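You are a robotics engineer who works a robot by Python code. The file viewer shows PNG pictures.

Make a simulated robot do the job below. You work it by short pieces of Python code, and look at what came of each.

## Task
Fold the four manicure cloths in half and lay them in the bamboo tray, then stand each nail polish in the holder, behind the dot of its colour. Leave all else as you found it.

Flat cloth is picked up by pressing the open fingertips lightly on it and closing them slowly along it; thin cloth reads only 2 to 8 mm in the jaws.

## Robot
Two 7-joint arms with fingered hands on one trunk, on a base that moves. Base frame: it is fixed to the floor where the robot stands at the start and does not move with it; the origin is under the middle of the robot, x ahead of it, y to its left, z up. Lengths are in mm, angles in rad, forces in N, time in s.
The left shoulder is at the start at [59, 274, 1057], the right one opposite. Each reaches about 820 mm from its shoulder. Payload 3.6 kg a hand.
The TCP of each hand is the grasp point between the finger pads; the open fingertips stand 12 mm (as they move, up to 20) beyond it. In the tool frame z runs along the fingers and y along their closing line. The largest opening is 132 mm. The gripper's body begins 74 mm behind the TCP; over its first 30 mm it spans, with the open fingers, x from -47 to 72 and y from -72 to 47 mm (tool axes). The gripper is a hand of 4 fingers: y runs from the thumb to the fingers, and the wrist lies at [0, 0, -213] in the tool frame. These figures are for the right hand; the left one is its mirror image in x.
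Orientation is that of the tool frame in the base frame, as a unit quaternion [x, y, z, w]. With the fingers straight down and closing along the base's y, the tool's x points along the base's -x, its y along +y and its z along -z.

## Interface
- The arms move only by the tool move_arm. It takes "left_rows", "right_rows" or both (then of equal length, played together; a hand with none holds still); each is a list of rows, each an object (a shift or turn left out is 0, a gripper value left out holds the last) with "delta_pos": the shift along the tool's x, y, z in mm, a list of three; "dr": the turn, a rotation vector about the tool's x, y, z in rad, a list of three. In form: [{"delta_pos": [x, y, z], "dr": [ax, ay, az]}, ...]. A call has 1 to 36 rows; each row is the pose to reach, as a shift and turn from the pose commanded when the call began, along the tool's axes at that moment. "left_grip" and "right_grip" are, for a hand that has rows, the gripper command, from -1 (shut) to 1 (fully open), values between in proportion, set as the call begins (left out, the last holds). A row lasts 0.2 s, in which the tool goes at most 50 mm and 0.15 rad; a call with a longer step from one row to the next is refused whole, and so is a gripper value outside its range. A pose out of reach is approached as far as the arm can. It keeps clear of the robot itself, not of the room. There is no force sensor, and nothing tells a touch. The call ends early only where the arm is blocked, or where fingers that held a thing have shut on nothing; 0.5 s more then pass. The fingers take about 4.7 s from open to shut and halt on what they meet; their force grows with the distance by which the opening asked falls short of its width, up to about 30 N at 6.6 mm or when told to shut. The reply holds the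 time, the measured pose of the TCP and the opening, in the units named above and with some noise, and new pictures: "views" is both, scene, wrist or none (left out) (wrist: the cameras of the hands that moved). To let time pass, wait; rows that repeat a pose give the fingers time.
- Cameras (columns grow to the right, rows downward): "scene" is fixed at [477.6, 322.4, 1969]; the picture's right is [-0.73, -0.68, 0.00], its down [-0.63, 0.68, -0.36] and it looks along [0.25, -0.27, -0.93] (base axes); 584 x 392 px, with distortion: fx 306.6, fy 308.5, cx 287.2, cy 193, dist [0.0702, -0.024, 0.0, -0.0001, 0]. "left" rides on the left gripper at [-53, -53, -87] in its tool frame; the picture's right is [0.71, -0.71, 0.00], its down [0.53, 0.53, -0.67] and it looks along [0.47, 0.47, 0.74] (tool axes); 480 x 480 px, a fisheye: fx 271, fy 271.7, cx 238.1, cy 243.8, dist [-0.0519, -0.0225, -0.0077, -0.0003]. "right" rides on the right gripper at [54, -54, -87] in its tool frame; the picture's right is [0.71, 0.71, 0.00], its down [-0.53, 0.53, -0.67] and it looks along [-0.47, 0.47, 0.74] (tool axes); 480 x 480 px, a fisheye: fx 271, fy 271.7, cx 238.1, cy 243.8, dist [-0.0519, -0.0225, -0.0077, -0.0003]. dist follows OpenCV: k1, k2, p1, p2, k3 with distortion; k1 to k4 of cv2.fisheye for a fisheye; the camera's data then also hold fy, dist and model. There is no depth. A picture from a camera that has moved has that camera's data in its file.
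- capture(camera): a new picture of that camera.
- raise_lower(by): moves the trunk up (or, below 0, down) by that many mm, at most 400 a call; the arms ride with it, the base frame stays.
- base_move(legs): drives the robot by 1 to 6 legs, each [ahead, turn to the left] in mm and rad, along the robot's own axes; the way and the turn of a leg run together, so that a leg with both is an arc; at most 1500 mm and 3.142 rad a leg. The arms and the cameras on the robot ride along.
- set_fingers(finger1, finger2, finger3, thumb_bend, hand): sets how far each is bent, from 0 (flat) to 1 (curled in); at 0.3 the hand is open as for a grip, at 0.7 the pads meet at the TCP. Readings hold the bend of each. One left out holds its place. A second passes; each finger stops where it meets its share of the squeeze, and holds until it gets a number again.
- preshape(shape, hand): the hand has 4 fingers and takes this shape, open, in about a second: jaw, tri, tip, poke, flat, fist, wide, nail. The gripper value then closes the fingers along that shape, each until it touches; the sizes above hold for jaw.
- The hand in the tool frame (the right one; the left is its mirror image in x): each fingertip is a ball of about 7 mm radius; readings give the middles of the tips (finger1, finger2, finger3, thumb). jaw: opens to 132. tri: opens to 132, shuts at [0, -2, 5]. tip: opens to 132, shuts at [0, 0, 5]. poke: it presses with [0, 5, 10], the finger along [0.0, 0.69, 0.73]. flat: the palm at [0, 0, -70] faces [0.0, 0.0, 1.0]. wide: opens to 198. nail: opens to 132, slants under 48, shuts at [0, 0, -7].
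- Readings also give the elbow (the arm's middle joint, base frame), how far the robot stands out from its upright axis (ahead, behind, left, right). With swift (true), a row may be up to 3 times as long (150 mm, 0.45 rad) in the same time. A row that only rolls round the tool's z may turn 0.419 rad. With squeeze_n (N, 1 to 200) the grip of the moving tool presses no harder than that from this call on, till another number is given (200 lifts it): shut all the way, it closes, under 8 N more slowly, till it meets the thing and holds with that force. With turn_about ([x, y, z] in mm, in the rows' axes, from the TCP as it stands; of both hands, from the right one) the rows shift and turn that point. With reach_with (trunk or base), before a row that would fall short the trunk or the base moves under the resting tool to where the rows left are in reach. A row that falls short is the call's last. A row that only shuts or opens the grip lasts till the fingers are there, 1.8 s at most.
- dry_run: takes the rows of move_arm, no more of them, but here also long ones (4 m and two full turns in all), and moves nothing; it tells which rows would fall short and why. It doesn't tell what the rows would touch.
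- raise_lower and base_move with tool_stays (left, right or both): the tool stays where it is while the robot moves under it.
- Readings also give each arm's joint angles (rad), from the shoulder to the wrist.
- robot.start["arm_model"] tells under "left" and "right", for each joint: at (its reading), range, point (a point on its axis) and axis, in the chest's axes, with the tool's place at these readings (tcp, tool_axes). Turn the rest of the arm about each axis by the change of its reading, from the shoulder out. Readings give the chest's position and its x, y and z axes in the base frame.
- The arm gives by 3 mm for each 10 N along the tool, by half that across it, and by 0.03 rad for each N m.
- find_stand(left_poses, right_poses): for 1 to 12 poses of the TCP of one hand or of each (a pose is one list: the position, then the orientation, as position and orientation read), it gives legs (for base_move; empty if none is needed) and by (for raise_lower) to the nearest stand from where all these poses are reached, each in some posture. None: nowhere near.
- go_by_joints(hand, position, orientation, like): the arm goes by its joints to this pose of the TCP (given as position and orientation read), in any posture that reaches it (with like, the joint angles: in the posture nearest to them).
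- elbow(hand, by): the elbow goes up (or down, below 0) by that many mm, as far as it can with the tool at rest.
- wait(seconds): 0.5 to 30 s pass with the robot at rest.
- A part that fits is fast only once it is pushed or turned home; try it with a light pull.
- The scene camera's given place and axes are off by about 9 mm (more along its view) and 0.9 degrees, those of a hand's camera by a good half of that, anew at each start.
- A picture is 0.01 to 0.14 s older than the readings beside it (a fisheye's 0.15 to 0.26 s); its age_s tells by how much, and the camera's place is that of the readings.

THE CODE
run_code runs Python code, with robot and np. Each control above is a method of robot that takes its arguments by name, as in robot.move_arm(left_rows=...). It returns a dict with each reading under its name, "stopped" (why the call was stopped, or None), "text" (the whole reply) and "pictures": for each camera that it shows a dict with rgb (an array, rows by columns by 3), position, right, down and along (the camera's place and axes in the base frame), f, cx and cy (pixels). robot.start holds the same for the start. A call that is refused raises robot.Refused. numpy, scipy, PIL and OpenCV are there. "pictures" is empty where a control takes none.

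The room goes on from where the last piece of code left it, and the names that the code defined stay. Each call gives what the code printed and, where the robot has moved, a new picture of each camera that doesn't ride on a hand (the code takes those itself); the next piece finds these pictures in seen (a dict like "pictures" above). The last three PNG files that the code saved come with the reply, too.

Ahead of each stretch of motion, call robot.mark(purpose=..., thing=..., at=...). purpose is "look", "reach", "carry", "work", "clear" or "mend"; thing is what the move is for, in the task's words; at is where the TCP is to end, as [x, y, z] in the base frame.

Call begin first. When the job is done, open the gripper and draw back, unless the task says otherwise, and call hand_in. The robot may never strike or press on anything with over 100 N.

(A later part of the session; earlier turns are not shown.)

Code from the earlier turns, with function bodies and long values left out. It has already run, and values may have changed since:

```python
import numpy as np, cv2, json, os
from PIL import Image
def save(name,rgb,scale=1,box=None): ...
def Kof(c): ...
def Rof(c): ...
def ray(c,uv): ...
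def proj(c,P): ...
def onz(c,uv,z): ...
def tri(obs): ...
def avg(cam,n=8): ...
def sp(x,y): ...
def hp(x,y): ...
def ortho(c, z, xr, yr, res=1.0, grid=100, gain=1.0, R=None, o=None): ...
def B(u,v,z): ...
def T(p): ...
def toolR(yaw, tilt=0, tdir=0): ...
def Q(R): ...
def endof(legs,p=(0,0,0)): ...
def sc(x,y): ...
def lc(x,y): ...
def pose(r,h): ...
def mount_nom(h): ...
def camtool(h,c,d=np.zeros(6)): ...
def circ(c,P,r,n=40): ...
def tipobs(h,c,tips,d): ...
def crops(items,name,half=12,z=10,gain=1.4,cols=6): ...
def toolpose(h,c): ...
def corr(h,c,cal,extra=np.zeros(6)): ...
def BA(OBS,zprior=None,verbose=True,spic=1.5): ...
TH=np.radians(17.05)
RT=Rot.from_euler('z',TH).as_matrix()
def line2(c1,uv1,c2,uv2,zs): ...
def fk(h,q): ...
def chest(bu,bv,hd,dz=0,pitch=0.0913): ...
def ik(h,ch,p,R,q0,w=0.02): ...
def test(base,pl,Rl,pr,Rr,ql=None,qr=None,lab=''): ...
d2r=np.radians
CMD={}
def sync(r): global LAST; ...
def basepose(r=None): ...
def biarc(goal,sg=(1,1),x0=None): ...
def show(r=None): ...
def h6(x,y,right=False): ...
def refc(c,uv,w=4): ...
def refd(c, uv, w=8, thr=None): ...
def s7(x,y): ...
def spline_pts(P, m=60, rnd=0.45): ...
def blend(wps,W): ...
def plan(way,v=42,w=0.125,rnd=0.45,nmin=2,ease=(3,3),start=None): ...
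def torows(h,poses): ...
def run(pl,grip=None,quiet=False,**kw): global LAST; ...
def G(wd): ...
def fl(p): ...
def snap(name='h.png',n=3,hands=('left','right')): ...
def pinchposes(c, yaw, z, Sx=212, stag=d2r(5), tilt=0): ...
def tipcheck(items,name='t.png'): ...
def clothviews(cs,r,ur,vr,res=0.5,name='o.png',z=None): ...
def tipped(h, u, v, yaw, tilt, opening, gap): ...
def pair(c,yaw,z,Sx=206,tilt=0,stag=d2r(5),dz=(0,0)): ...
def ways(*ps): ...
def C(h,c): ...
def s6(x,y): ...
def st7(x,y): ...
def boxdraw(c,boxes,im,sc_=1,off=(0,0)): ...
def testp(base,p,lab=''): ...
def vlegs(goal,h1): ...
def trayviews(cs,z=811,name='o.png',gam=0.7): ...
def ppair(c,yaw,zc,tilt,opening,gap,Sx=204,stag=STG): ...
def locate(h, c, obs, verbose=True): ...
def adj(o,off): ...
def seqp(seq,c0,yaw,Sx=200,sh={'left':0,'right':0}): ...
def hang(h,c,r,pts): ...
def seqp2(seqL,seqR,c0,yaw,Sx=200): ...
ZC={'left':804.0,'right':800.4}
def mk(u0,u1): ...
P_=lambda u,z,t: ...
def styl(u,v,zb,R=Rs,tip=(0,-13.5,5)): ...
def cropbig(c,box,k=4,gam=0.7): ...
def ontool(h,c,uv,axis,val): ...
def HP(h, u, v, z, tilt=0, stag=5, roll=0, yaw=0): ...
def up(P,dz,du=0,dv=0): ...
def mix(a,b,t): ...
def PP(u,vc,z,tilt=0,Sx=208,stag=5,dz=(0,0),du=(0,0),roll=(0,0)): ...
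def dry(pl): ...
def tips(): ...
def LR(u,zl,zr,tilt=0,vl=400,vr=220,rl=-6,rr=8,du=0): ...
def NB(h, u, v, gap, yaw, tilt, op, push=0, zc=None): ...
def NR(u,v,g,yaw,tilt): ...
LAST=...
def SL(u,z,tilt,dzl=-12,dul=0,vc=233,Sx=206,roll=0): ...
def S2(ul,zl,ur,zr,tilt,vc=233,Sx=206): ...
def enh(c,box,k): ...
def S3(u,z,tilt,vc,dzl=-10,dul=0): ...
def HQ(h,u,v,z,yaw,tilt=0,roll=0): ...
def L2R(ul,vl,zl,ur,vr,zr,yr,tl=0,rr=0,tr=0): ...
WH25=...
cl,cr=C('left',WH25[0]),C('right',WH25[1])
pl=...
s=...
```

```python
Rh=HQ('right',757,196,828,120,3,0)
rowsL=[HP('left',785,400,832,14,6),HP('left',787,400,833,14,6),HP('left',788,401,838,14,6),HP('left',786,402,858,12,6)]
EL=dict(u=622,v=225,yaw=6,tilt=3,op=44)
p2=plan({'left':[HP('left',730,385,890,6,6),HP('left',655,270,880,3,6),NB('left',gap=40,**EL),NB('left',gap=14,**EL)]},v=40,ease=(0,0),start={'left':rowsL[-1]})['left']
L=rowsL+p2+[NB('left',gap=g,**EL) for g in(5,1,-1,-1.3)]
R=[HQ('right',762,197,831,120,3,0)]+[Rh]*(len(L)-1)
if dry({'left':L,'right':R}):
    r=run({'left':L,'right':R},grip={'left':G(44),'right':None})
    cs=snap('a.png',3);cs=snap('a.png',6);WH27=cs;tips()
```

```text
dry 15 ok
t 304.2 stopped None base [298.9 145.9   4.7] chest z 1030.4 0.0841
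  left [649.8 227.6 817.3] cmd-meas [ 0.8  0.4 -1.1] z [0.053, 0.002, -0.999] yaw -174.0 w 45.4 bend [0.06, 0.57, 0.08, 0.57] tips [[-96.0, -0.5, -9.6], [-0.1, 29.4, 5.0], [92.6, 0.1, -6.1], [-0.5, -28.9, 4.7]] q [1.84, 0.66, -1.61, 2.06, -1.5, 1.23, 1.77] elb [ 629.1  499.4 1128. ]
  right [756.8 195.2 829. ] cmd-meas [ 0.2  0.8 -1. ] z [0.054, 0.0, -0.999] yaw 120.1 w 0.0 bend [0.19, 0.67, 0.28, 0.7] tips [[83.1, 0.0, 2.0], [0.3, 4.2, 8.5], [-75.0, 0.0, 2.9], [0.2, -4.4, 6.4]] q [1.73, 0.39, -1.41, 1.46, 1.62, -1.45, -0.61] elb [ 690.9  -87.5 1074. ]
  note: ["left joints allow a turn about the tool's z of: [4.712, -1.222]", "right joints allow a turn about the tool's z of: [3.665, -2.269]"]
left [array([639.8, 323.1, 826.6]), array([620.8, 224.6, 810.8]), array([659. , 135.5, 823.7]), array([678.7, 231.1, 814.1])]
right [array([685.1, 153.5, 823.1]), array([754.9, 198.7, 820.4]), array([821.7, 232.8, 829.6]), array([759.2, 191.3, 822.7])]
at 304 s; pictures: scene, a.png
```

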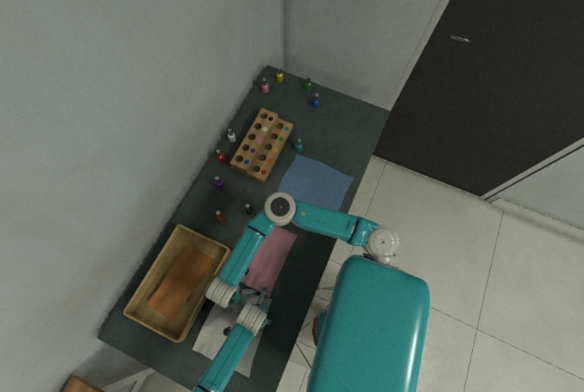

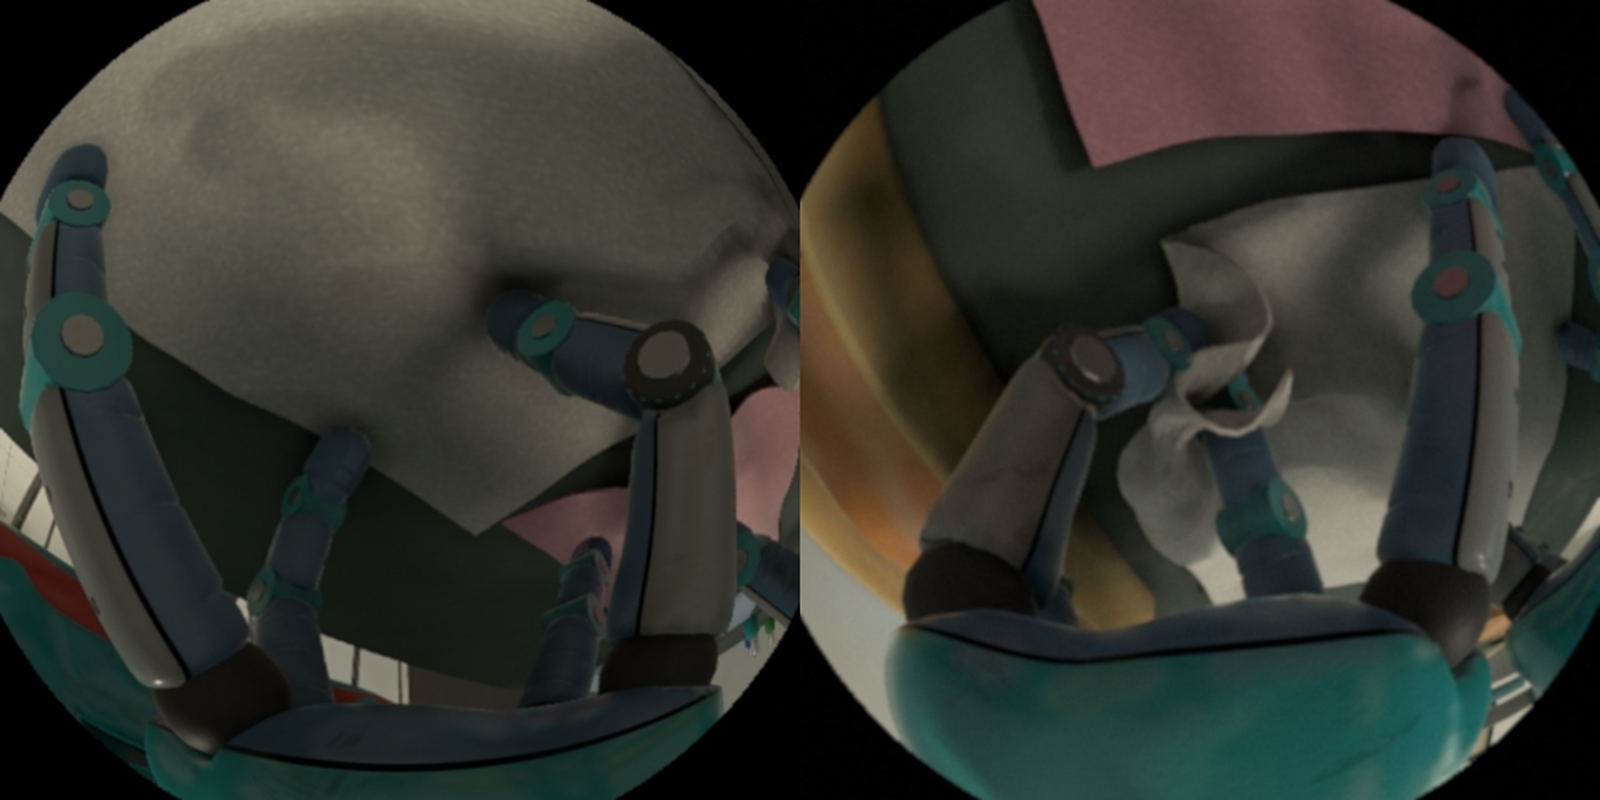

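```python
import inspect
show()
```

```text
t 304.2 stopped None base [298.9 145.9   4.7] chest z 1030.4 0.0841
  left [649.8 227.6 817.3] cmd-meas [ 0.8  0.4 -1.1] z [0.053, 0.002, -0.999] yaw -174.0 w 45.4 bend [0.06, 0.57, 0.08, 0.57] tips [[-96.0, -0.5, -9.6], [-0.1, 29.4, 5.0], [92.6, 0.1, -6.1], [-0.5, -28.9, 4.7]] q [1.84, 0.66, -1.61, 2.06, -1.5, 1.23, 1.77] elb [ 629.1  499.4 1128. ]
  right [756.8 195.2 829. ] cmd-meas [ 0.2  0.8 -1. ] z [0.054, 0.0, -0.999] yaw 120.1 w 0.0 bend [0.19, 0.67, 0.28, 0.7] tips [[83.1, 0.0, 2.0], [0.3, 4.2, 8.5], [-75.0, 0.0, 2.9], [0.2, -4.4, 6.4]] q [1.73, 0.39, -1.41, 1.46, 1.62, -1.45, -0.61] elb [ 690.9  -87.5 1074. ]
at 304 s; pictures: none, as the robot has not moved
```

```python
cs=snap('h.png',3)
sc=avg('scene',3)
Image.fromarray(sc['rgb']).resize((584*2,392*2),Image.LANCZOS).save('s.png')
clothviews([('left',cs[0]),('right',cs[1])],LAST,(540,880),(90,460),0.5,'o.png')
```

```text
at 304 s; pictures: h.png, s.png, o.png
```

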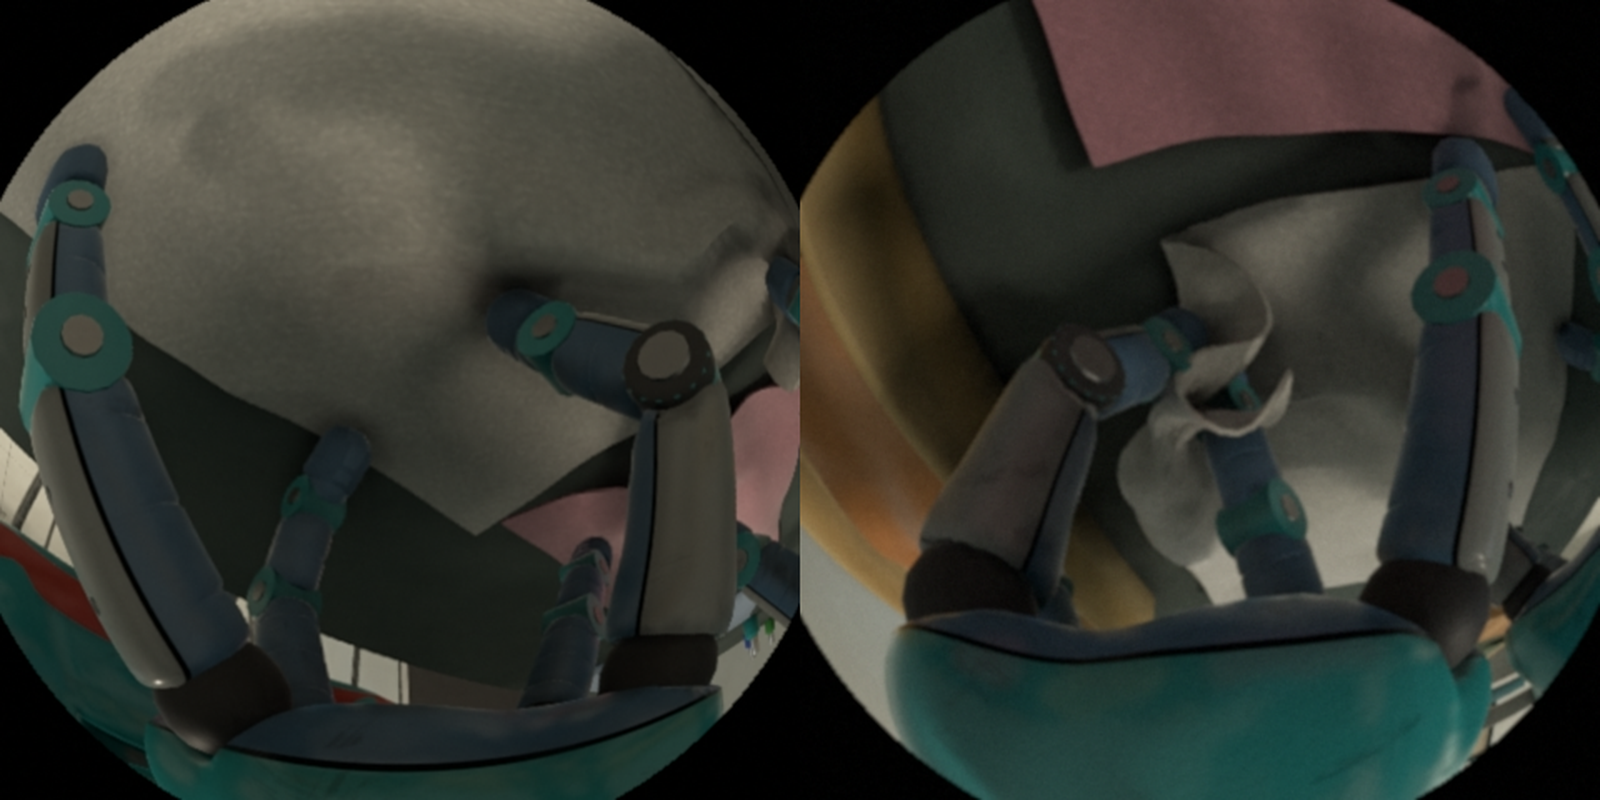

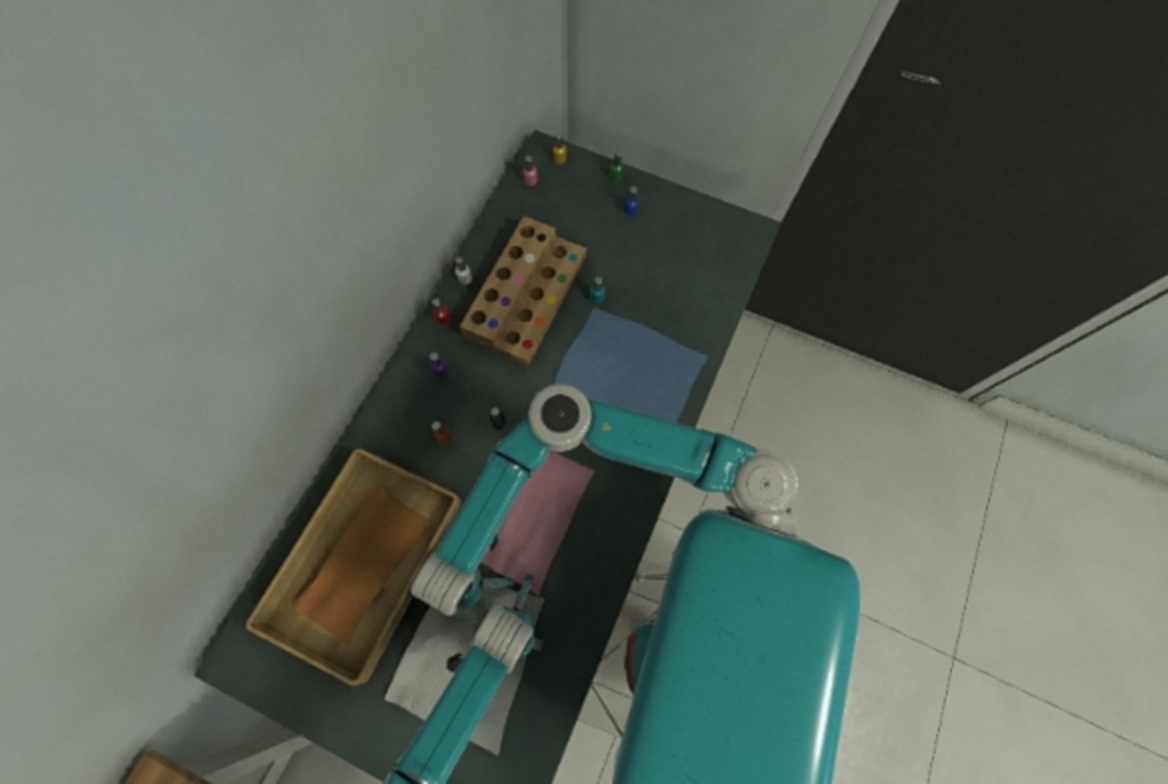

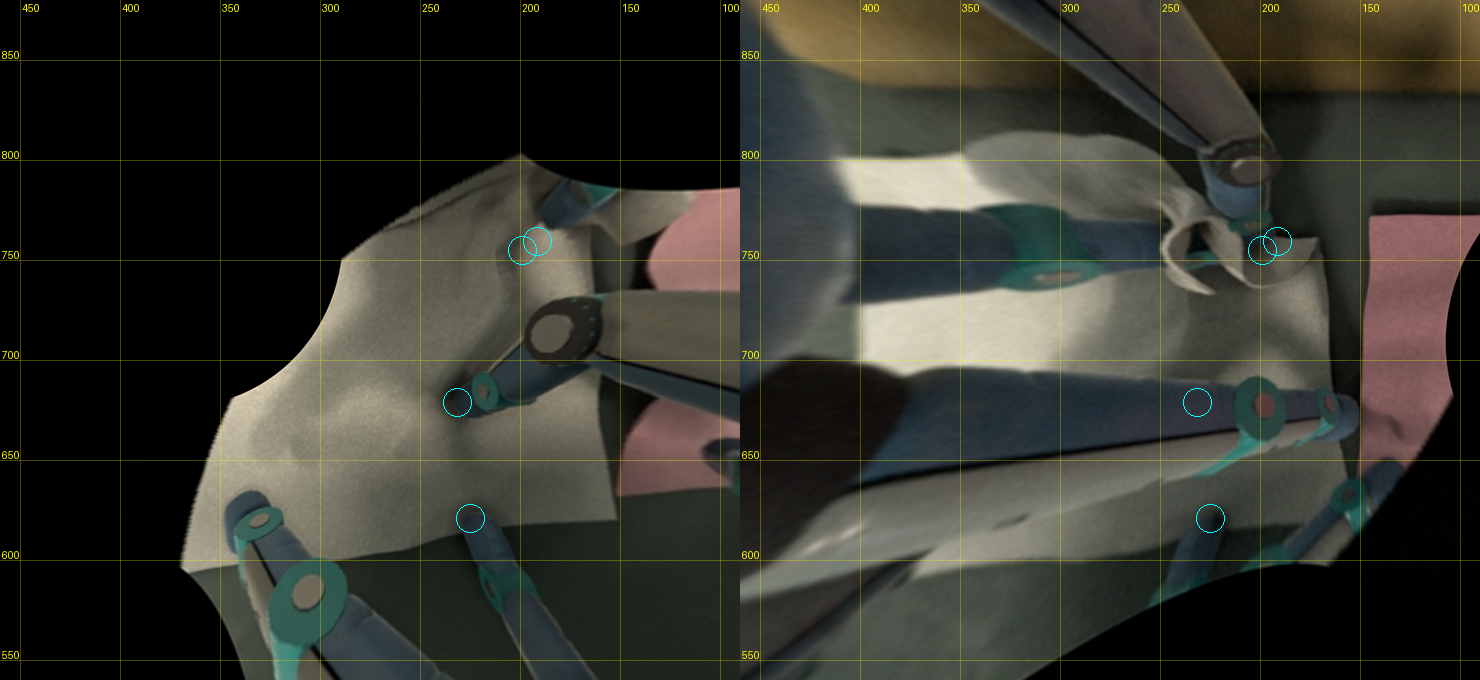

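```python
tg=NB('left',gap=-1.3,push=-45,**EL)
robot.mark(purpose='mend',thing='white manicure cloth',at=tg[0].tolist())
pl=plan({'left':[tg]},v=9,ease=(2,2))
print(len(pl['left']));dry(pl)
r=run(pl)
avg('left',1);avg('right',1)
cs=snap('h.png',3)
clothviews([('left',cs[0]),('right',cs[1])],LAST,(520,860),(90,460),0.5,'o.png')
```

```text
7
dry 7 ok
t 306.0 stopped None base [298.9 145.9   4.7] chest z 1030.5 0.0843
  left [605.5 223.5 816.8] cmd-meas [ 0.2 -0.2 -0.6] z [0.052, 0.009, -0.999] yaw -174.1 w 45.1 bend [0.06, 0.56, 0.08, 0.57] tips [[-96.0, -0.5, -9.6], [0.2, 30.1, 5.0], [92.6, 0.1, -6.1], [-0.5, -28.9, 4.7]] q [1.86, 0.63, -1.6, 2.19, -1.53, 1.23, 1.94] elb [ 630.4  490.7 1131.9]
  right [757.1 195.1 828.8] cmd-meas [-0.1  0.9 -0.8] z [0.053, -0.002, -0.999] yaw 120.1 w 0.0 bend [0.19, 0.67, 0.28, 0.7] tips [[83.1, 0.0, 2.0], [0.3, 4.2, 8.5], [-75.0, 0.0, 2.9], [0.2, -4.4, 6.4]] q [1.73, 0.39, -1.41, 1.46, 1.62, -1.45, -0.61] elb [ 691.7  -87.8 1073.8]
  note: ["left joints allow a turn about the tool's z of: [4.887, -1.047]"]
at 306 s; pictures: scene, h.png, o.png
```

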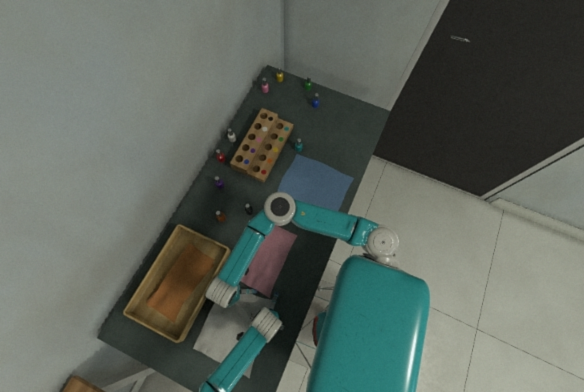

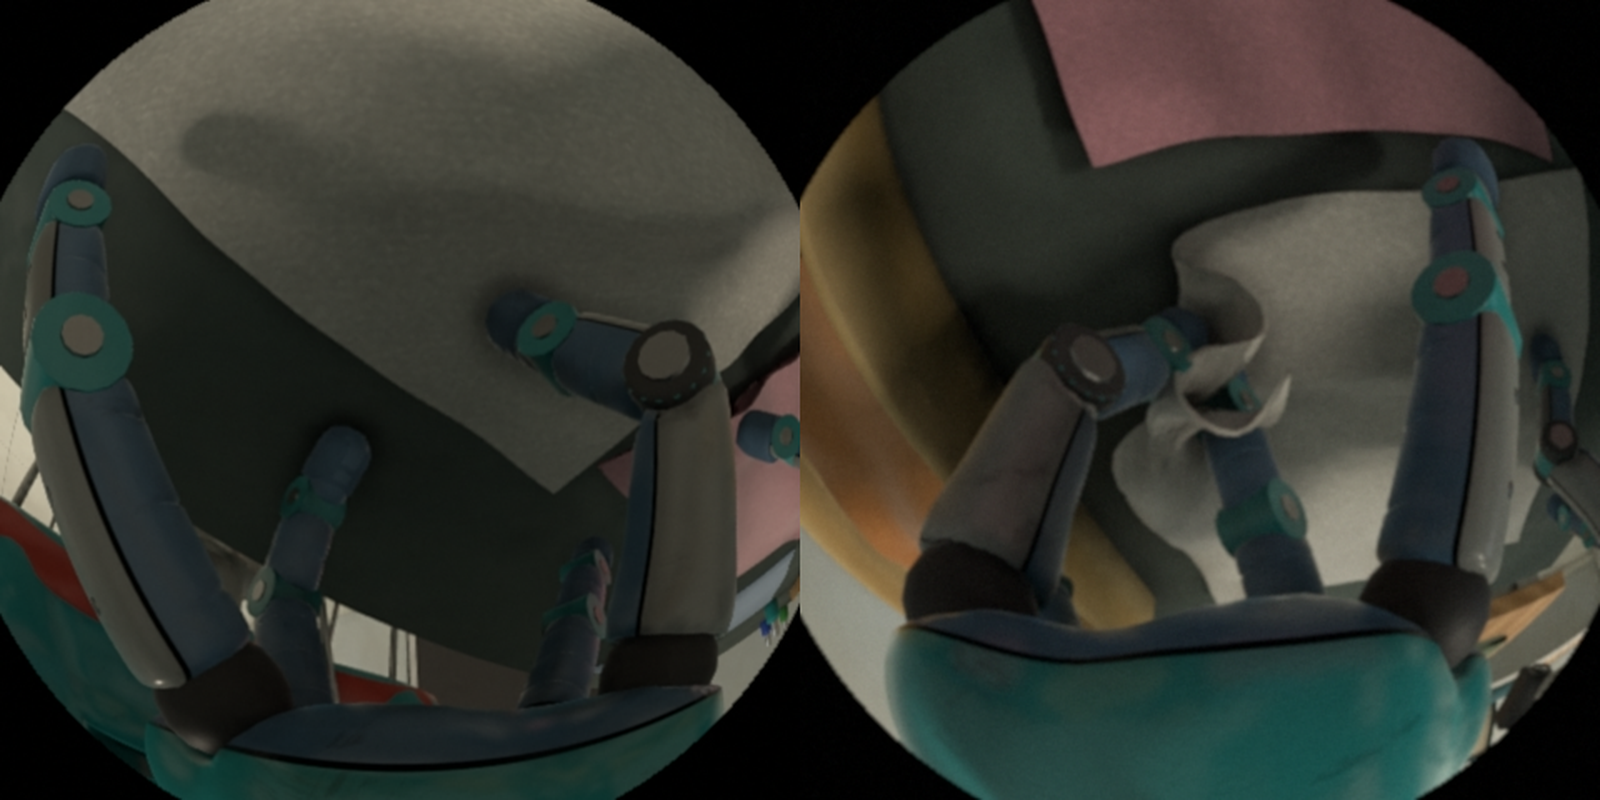

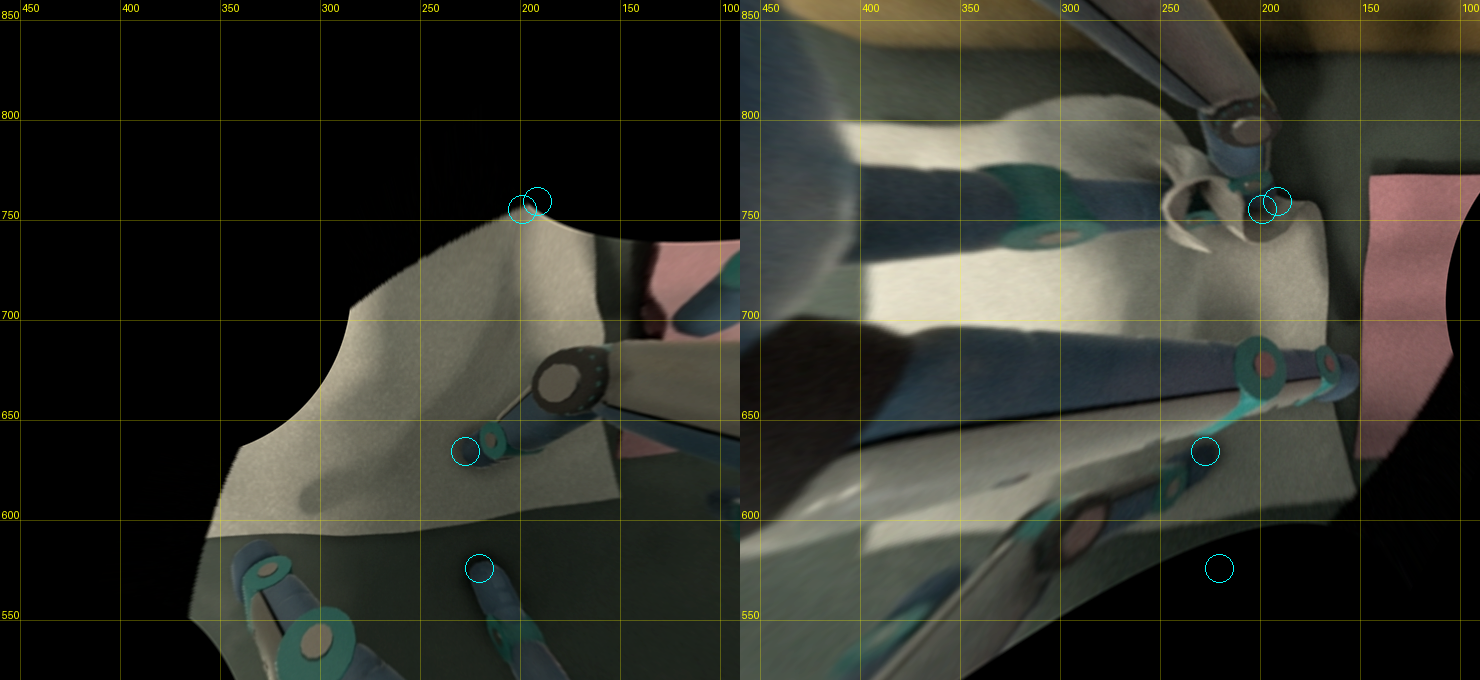

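```python
c=avg('right',6)
im=Image.fromarray(c['rgb']).crop((150,90,400,380));im=im.resize((250*4,290*4),Image.LANCZOS)
a=np.array(im).astype(float);a=255*(a/255)**0.75;Image.fromarray(a.astype(np.uint8)).save('c.png')
sc=avg('scene',6)
Image.fromarray(sc['rgb']).crop((160,230,320,392)).resize((960,972),Image.LANCZOS).save('s.png')
```

```text
at 306 s; pictures: c.png, s.png
```

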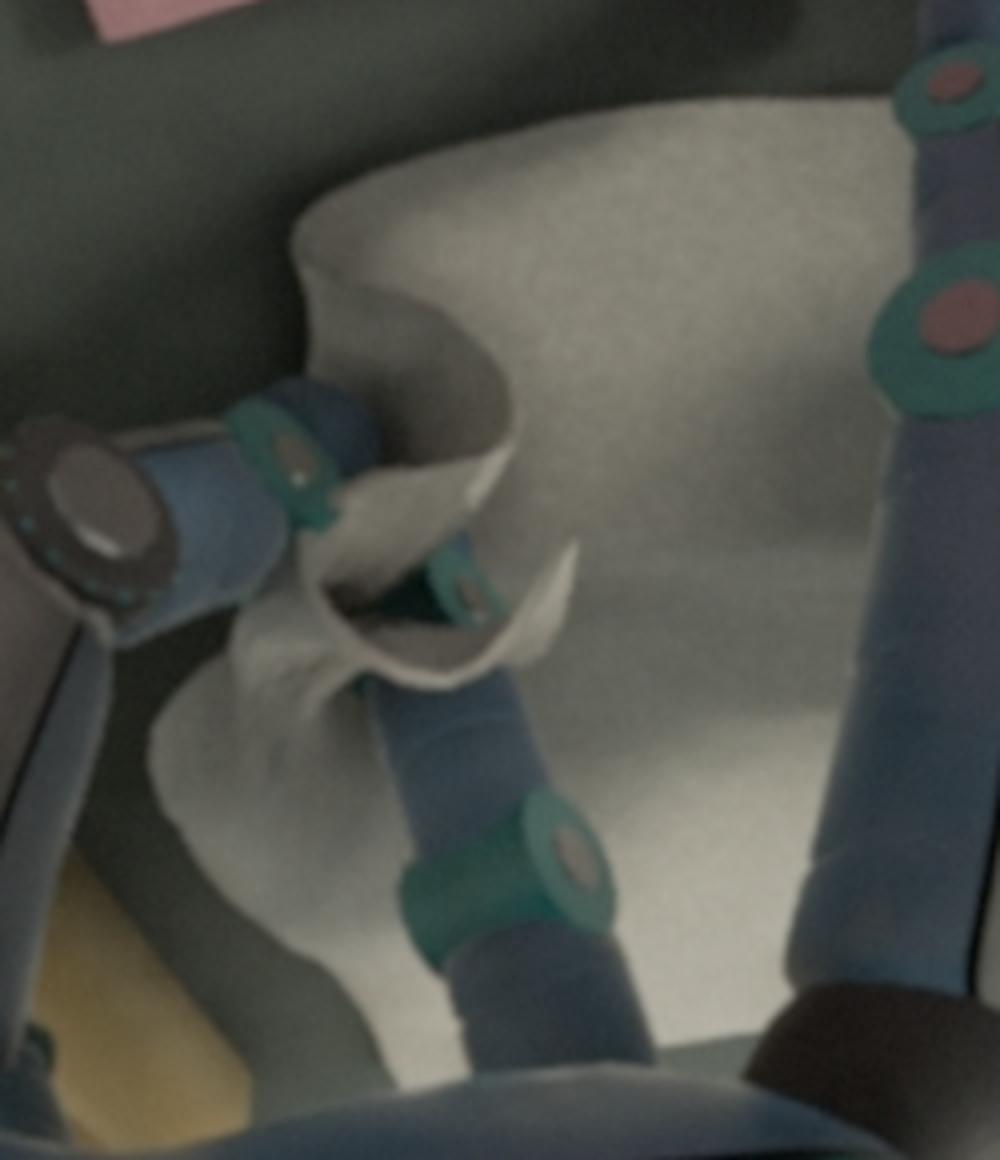

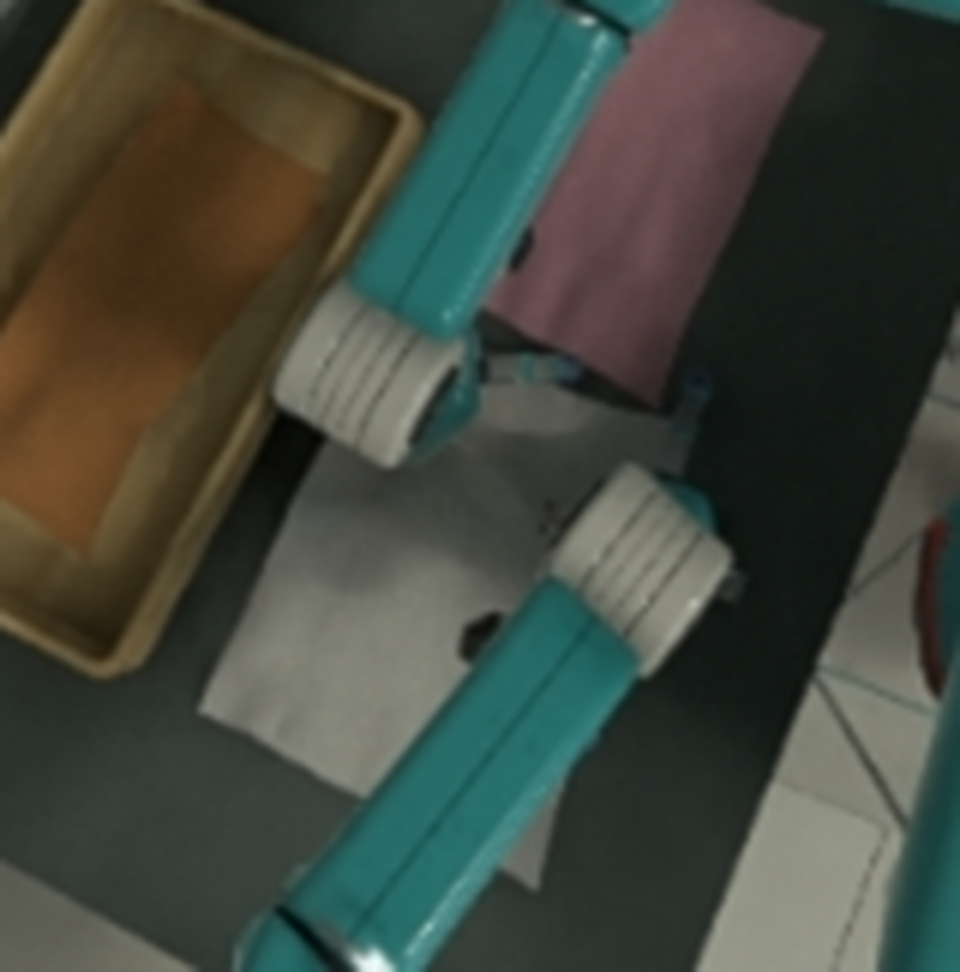

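```python
wr=[HQ('right',756,194,834,120,3,0),HQ('right',757,190,858,122,5,0),HQ('right',790,178,872,122,6,0)]
pL,RL=CMD['left']
wl=[(pL+B(0,0,8),RL),(pL+B(4,15,30),RL),(pL+B(10,45,50),RL)]
robot.mark(purpose='mend',thing='white manicure cloth',at=wr[-1][0].tolist())
pl=plan({'left':wl,'right':wr},v=13,ease=(3,2))
print(len(pl['left']))
if dry(pl):
    r=run(pl,grip={'left':G(66),'right':G(66)})
    r=robot.raise_lower(by=110);sync(r);show(r)
    avg('left',1);avg('right',1)
    cs=snap('h.png',3)
    clothviews([('left',cs[0]),('right',cs[1])],LAST,(520,880),(90,460),0.5,'o.png')
```

```text
8
dry 8 ok
t 308.1 stopped None base [298.9 145.9   4.7] chest z 1029.7 0.0849
  left [615.5 268.4 866.3] cmd-meas [ 0.3 -0.1 -0.1] z [0.052, 0.009, -0.999] yaw -174.2 w 66.2 bend [0.06, 0.5, 0.08, 0.5] tips [[-96.0, -0.5, -9.6], [-0.2, 39.6, 5.3], [93.5, 0.5, -7.2], [-0.3, -40.3, 5.4]] q [1.92, 0.84, -1.54, 2.26, -1.4, 1.27, 1.78] elb [ 600.9  543.7 1162.9]
  right [789.8 177.4 872.7] cmd-meas [ 0.2  0.6 -0.7] z [0.101, 0.001, -0.995] yaw 121.9 w 66.6 bend [0.05, 0.5, 0.05, 0.5] tips [[96.4, 1.0, -9.4], [0.2, 39.5, 3.5], [-97.0, 0.2, -10.6], [0.1, -39.8, 5.6]] q [1.78, 0.46, -1.36, 1.42, 1.63, -1.5, -0.72] elb [ 690.5 -101.8 1095.1]
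  note: ["left joints allow a turn about the tool's z of: [4.712, -1.222]", "right joints allow a turn about the tool's z of: [3.665, -2.269]"]
t 310.0 stopped None base [298.9 145.9   4.7] chest z 1140.4 0.0299
  left [615.7 267.6 976. ] cmd-meas [0. 0. 0.] z [0.055, 0.006, -0.998] yaw -173.8 w 66.2 bend [0.06, 0.5, 0.08, 0.5] tips [[-96.0, -0.5, -9.6], [-0.2, 39.6, 5.3], [93.5, 0.5, -7.2], [-0.3, -40.3, 5.4]] q [1.61, 0.79, -1.28, 2.21, -1.5, 1.52, 1.78] elb [ 601.3  555.2 1206.1]
  right [789.9 177.5 981.7] cmd-meas [0. 0. 0.] z [0.111, -0.002, -0.994] yaw 121.8 w 66.6 bend [0.05, 0.5, 0.05, 0.5] tips [[96.4, 1.0, -9.4], [0.2, 39.5, 3.5], [-97.0, 0.2, -10.6], [0.1, -39.8, 5.6]] q [1.51, 0.34, -1.04, 1.35, 1.34, -1.75, -0.78] elb [ 678.6  -93.1 1142. ]
at 310 s; pictures: scene, h.png, o.png
```

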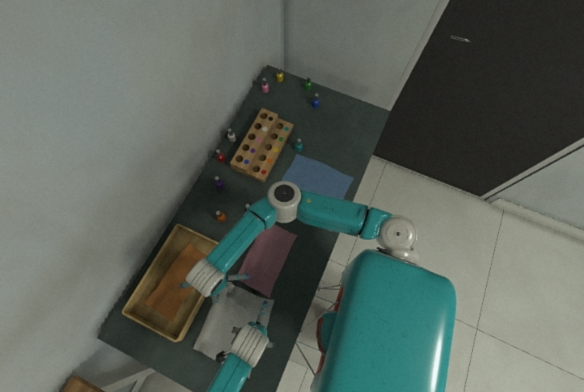

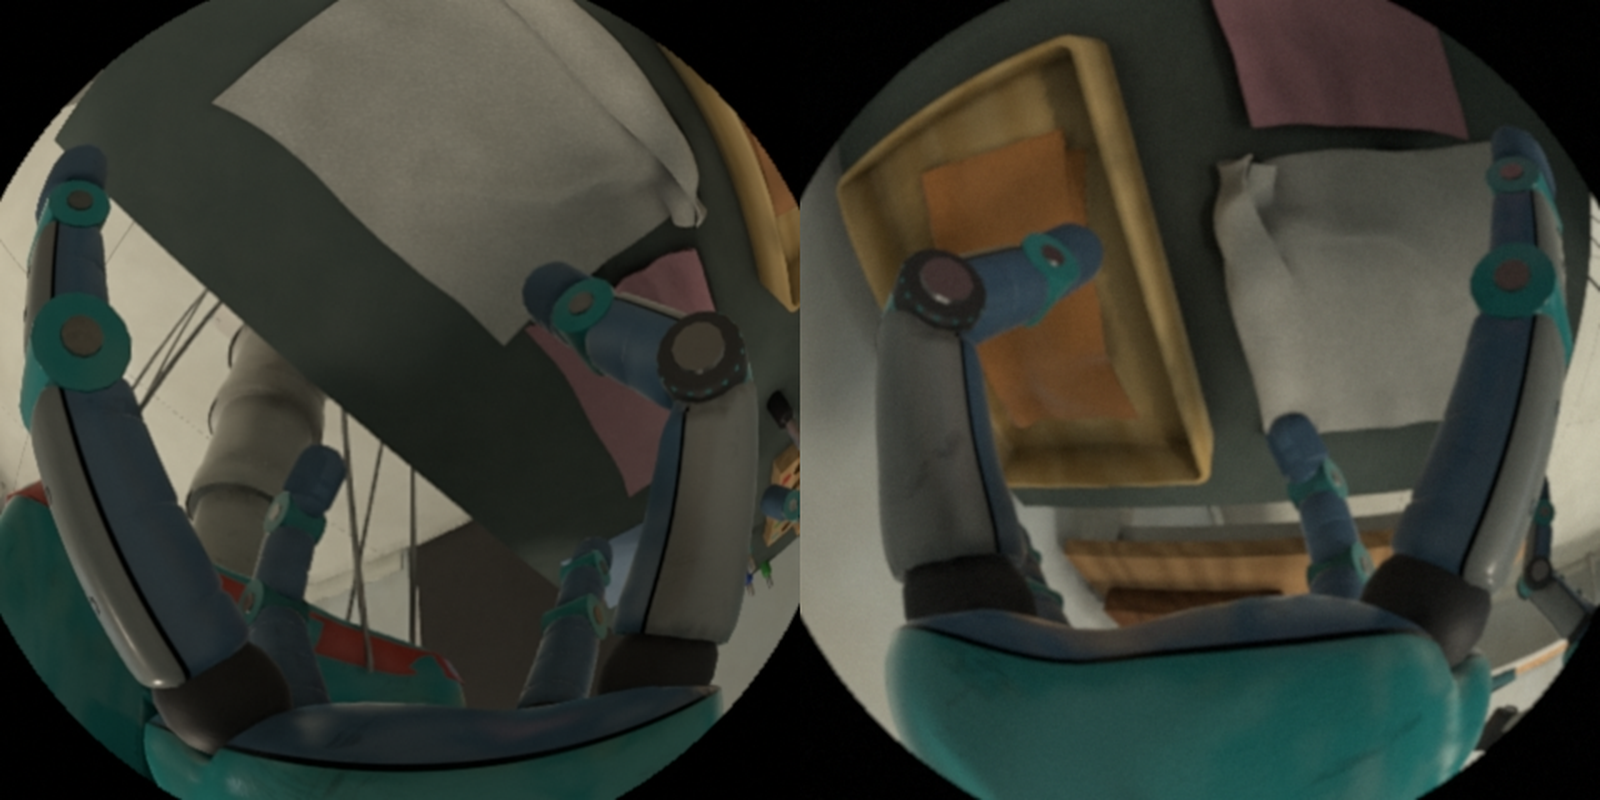

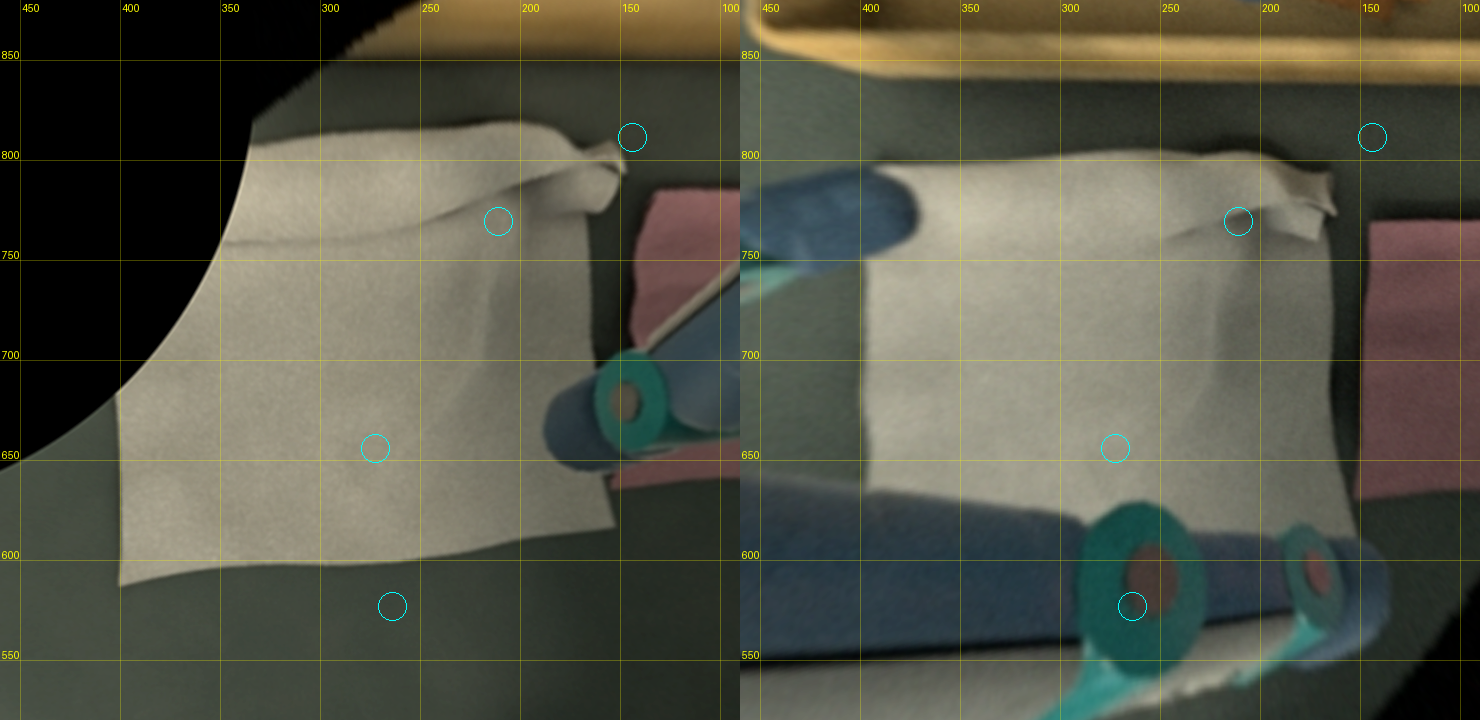

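```python
def EP(ul,vl,ur,vr,gap,yaw=14,tilt=10,op=6,push=0,pdir=6):
    d=np.array([np.cos(d2r(pdir)),np.sin(d2r(pdir))])*push
    g=gap if isinstance(gap,(tuple,list)) else (gap,gap)
    return {'left':NB('left',ul+d[0],vl+d[1],g[0],yaw,tilt,op),'right':NB('right',ur+d[0],vr+d[1],g[1],yaw,tilt,op)}
E0=dict(ul=602,vl=376,ur=620,vr=176)
hv=EP(gap=14,**E0)
mid={'left':HQ('left',612,370,930,12,7),'right':HQ('right',665,165,925,35,7)}
pl=plan(ways(mid,hv),v=30,w=0.14)
robot.mark(purpose='mend',thing='white manicure cloth',at=hv['right'][0].tolist())
if dry(pl):
    r=run(pl,quiet=True)
    robot.set_fingers(hand='left',finger2=0.68)
    r=robot.set_fingers(hand='right',thumb_bend=0.68);LAST=r;show(r)
    avg('left',1);avg('right',1)
    cs=snap('h.png',3)
    clothviews([('left',cs[0]),('right',cs[1])],LAST,(540,840),(110,440),0.45,'o.png')
```

```text
dry 16 ok
  note: ["left joints allow a turn about the tool's z of: [5.411, -1.571]", "right joints allow a turn about the tool's z of: [1.745, -4.887]"]
t 316.2 stopped None base [298.9 145.9   4.7] chest z 1140.1 0.0298
  left [610.9 378.8 832.5] cmd-meas [-0.2 -0.7 -0.8] z [0.167, 0.037, -0.985] yaw -166.3 w 90.2 bend [0.06, 0.65, 0.07, 0.5] tips [[-96.0, -0.5, -9.6], [-0.4, 15.2, 6.8], [93.5, -0.3, -6.5], [-0.3, -40.3, 5.4]] q [1.23, 1.04, -1.51, 2.37, -2.09, 1.37, 1.81] elb [ 537.3  647.  1122.2]
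  right [627.7 178.1 829.7] cmd-meas [ 1.   0.1 -1.6] z [0.162, 0.047, -0.986] yaw 14.1 w 82.9 bend [0.05, 0.5, 0.05, 0.67] tips [[96.4, 1.0, -9.4], [0.2, 39.5, 3.5], [-97.0, 0.2, -10.6], [0.5, -10.8, 5.1]] q [1.15, 0.29, -1.27, 1.92, 0.98, -1.69, 1.59] elb [ 649.9 -114.7 1018. ]
at 316 s; pictures: scene, h.png, o.png
```

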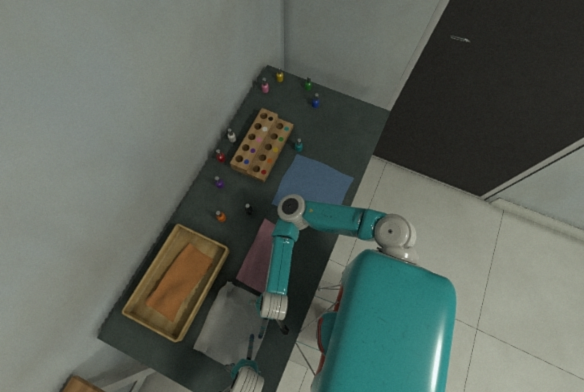

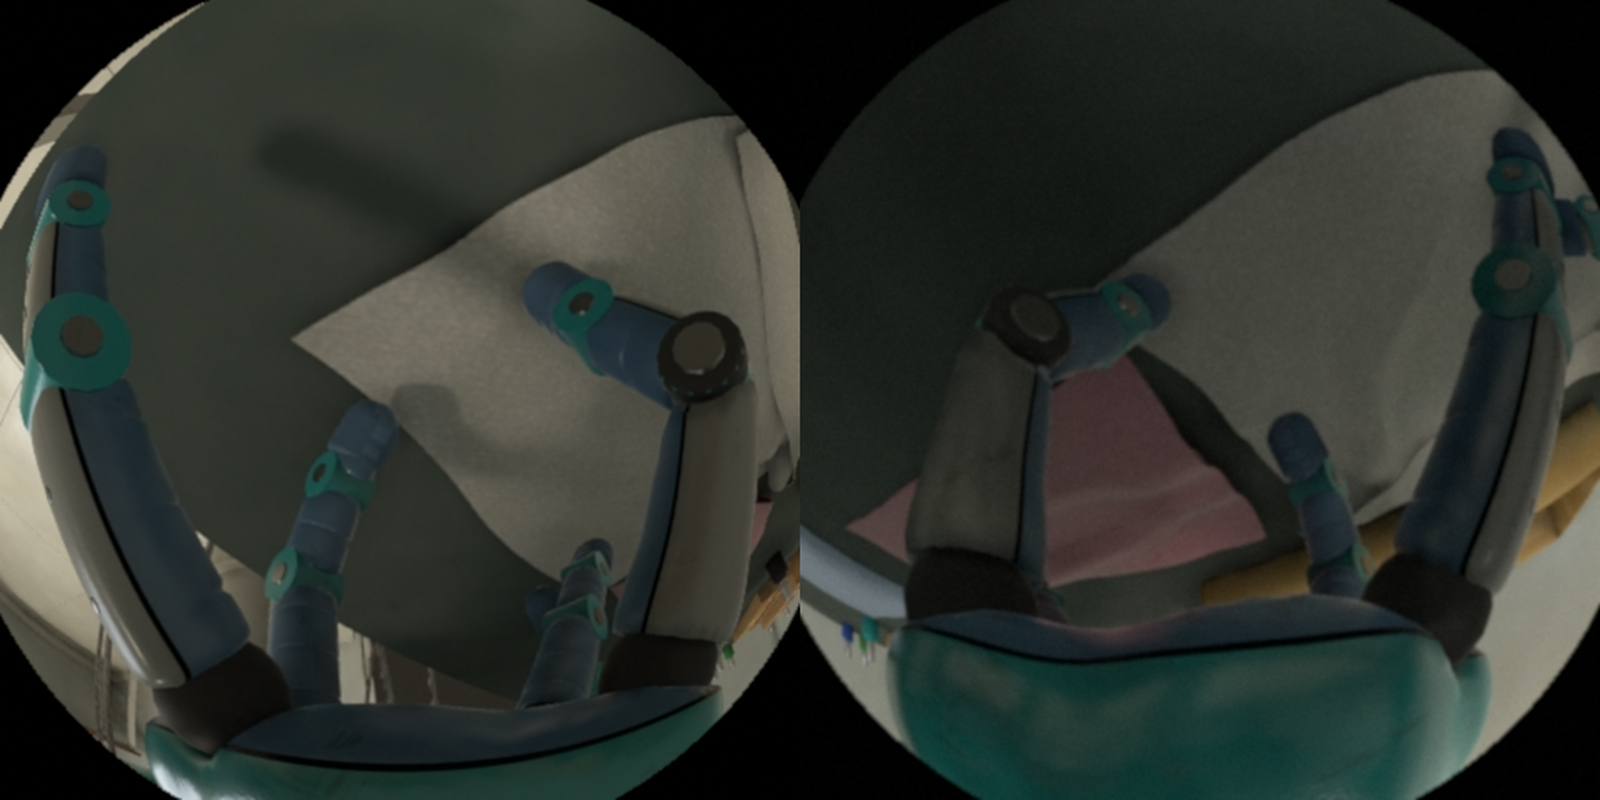

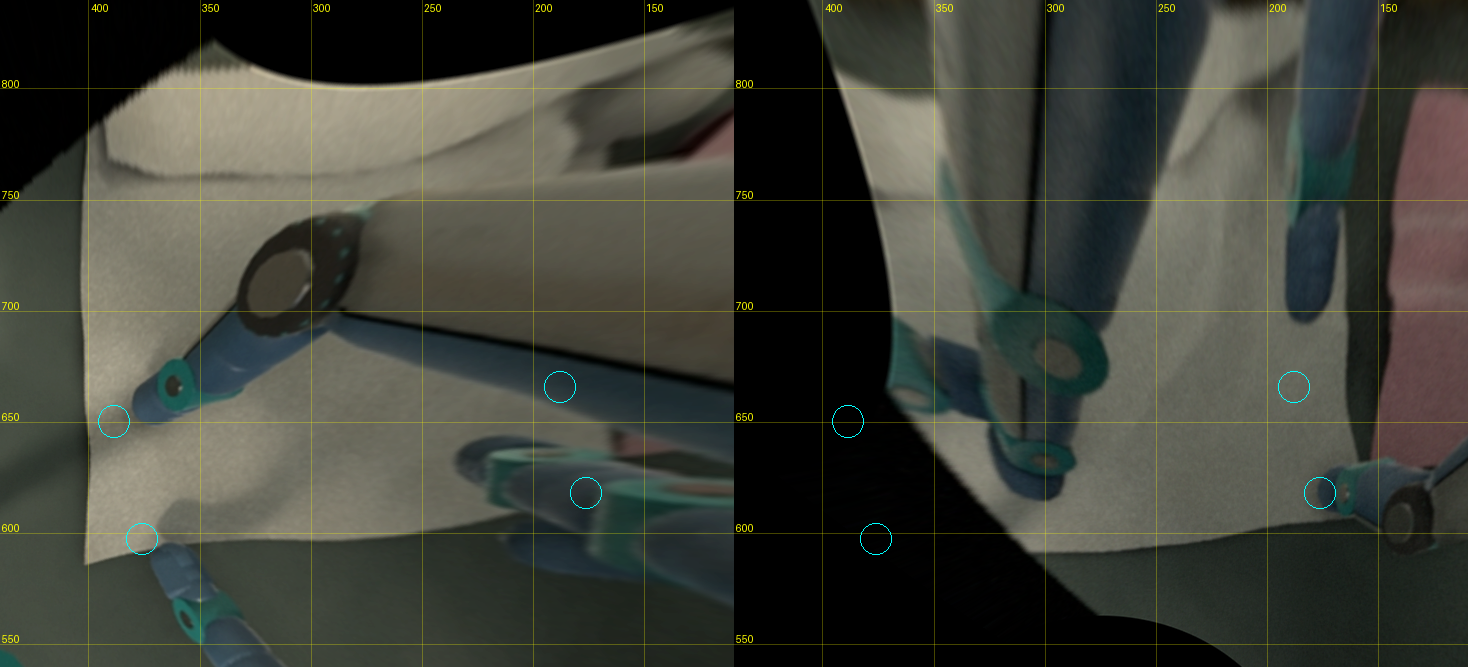

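```python
r=robot.wait(seconds=0.5) if False else LAST
def NT(h,u,v,gap,yaw,tilt,tip,zc=None):
    R=toolR(TH+d2r(yaw)+(np.pi if h=='left' else 0),d2r(tilt),TH+d2r(yaw))
    return (B(u,v,(zc or ZC)[h]+gap+7)-R@np.array(tip,float),R)
TIP={'left':[0,12,6],'right':[0.5,-10.5,5]}
def EP(ul,vl,ur,vr,gap,yaw=14,tilt=10,push=0,pdir=6):
    d=np.array([np.cos(d2r(pdir)),np.sin(d2r(pdir))])*push
    g=gap if isinstance(gap,(tuple,list)) else (gap,gap)
    return {'left':NT('left',ul+d[0],vl+d[1],g[0],yaw,tilt,TIP['left']),'right':NT('right',ur+d[0],vr+d[1],g[1],yaw,tilt,TIP['right'])}
E0=dict(ul=605,vl=374,ur=618,vr=177)
p1=EP(gap=4,**E0);p2=EP(gap=(-1.3,-1.8),**E0)
pl=plan(ways(p1,p2),v=6,ease=(1,2))
r=run(pl)
avg('left',1);avg('right',1)
cs=snap('h.png',3)
```

```text
t 317.4 stopped None base [298.9 145.9   4.7] chest z 1140.1 0.0298
  left [615.4 376.9 818.1] cmd-meas [ 0.1 -0.3 -0.4] z [0.166, 0.039, -0.985] yaw -166.3 w 90.2 bend [0.06, 0.68, 0.07, 0.5] tips [[-96.0, -0.5, -9.6], [0.8, 9.7, 5.9], [93.5, -0.3, -6.5], [-0.3, -40.3, 5.4]] q [1.2, 1.01, -1.52, 2.33, -2.13, 1.35, 1.8] elb [ 539.4  643.3 1112. ]
  right [625.6 178.6 814. ] cmd-meas [ 1.7  0.2 -1.7] z [0.163, 0.045, -0.986] yaw 14.3 w 82.6 bend [0.05, 0.5, 0.05, 0.68] tips [[96.4, 1.0, -9.4], [0.2, 39.5, 3.5], [-97.0, 0.2, -10.6], [0.3, -9.6, 5.4]] q [1.12, 0.28, -1.3, 1.9, 0.94, -1.67, 1.59] elb [ 645.6 -115.4 1009.8]
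  note: ["left joints allow a turn about the tool's z of: [5.585, -1.745]", "right joints allow a turn about the tool's z of: [1.745, -4.887]"]
at 317 s; pictures: scene, h.png
```

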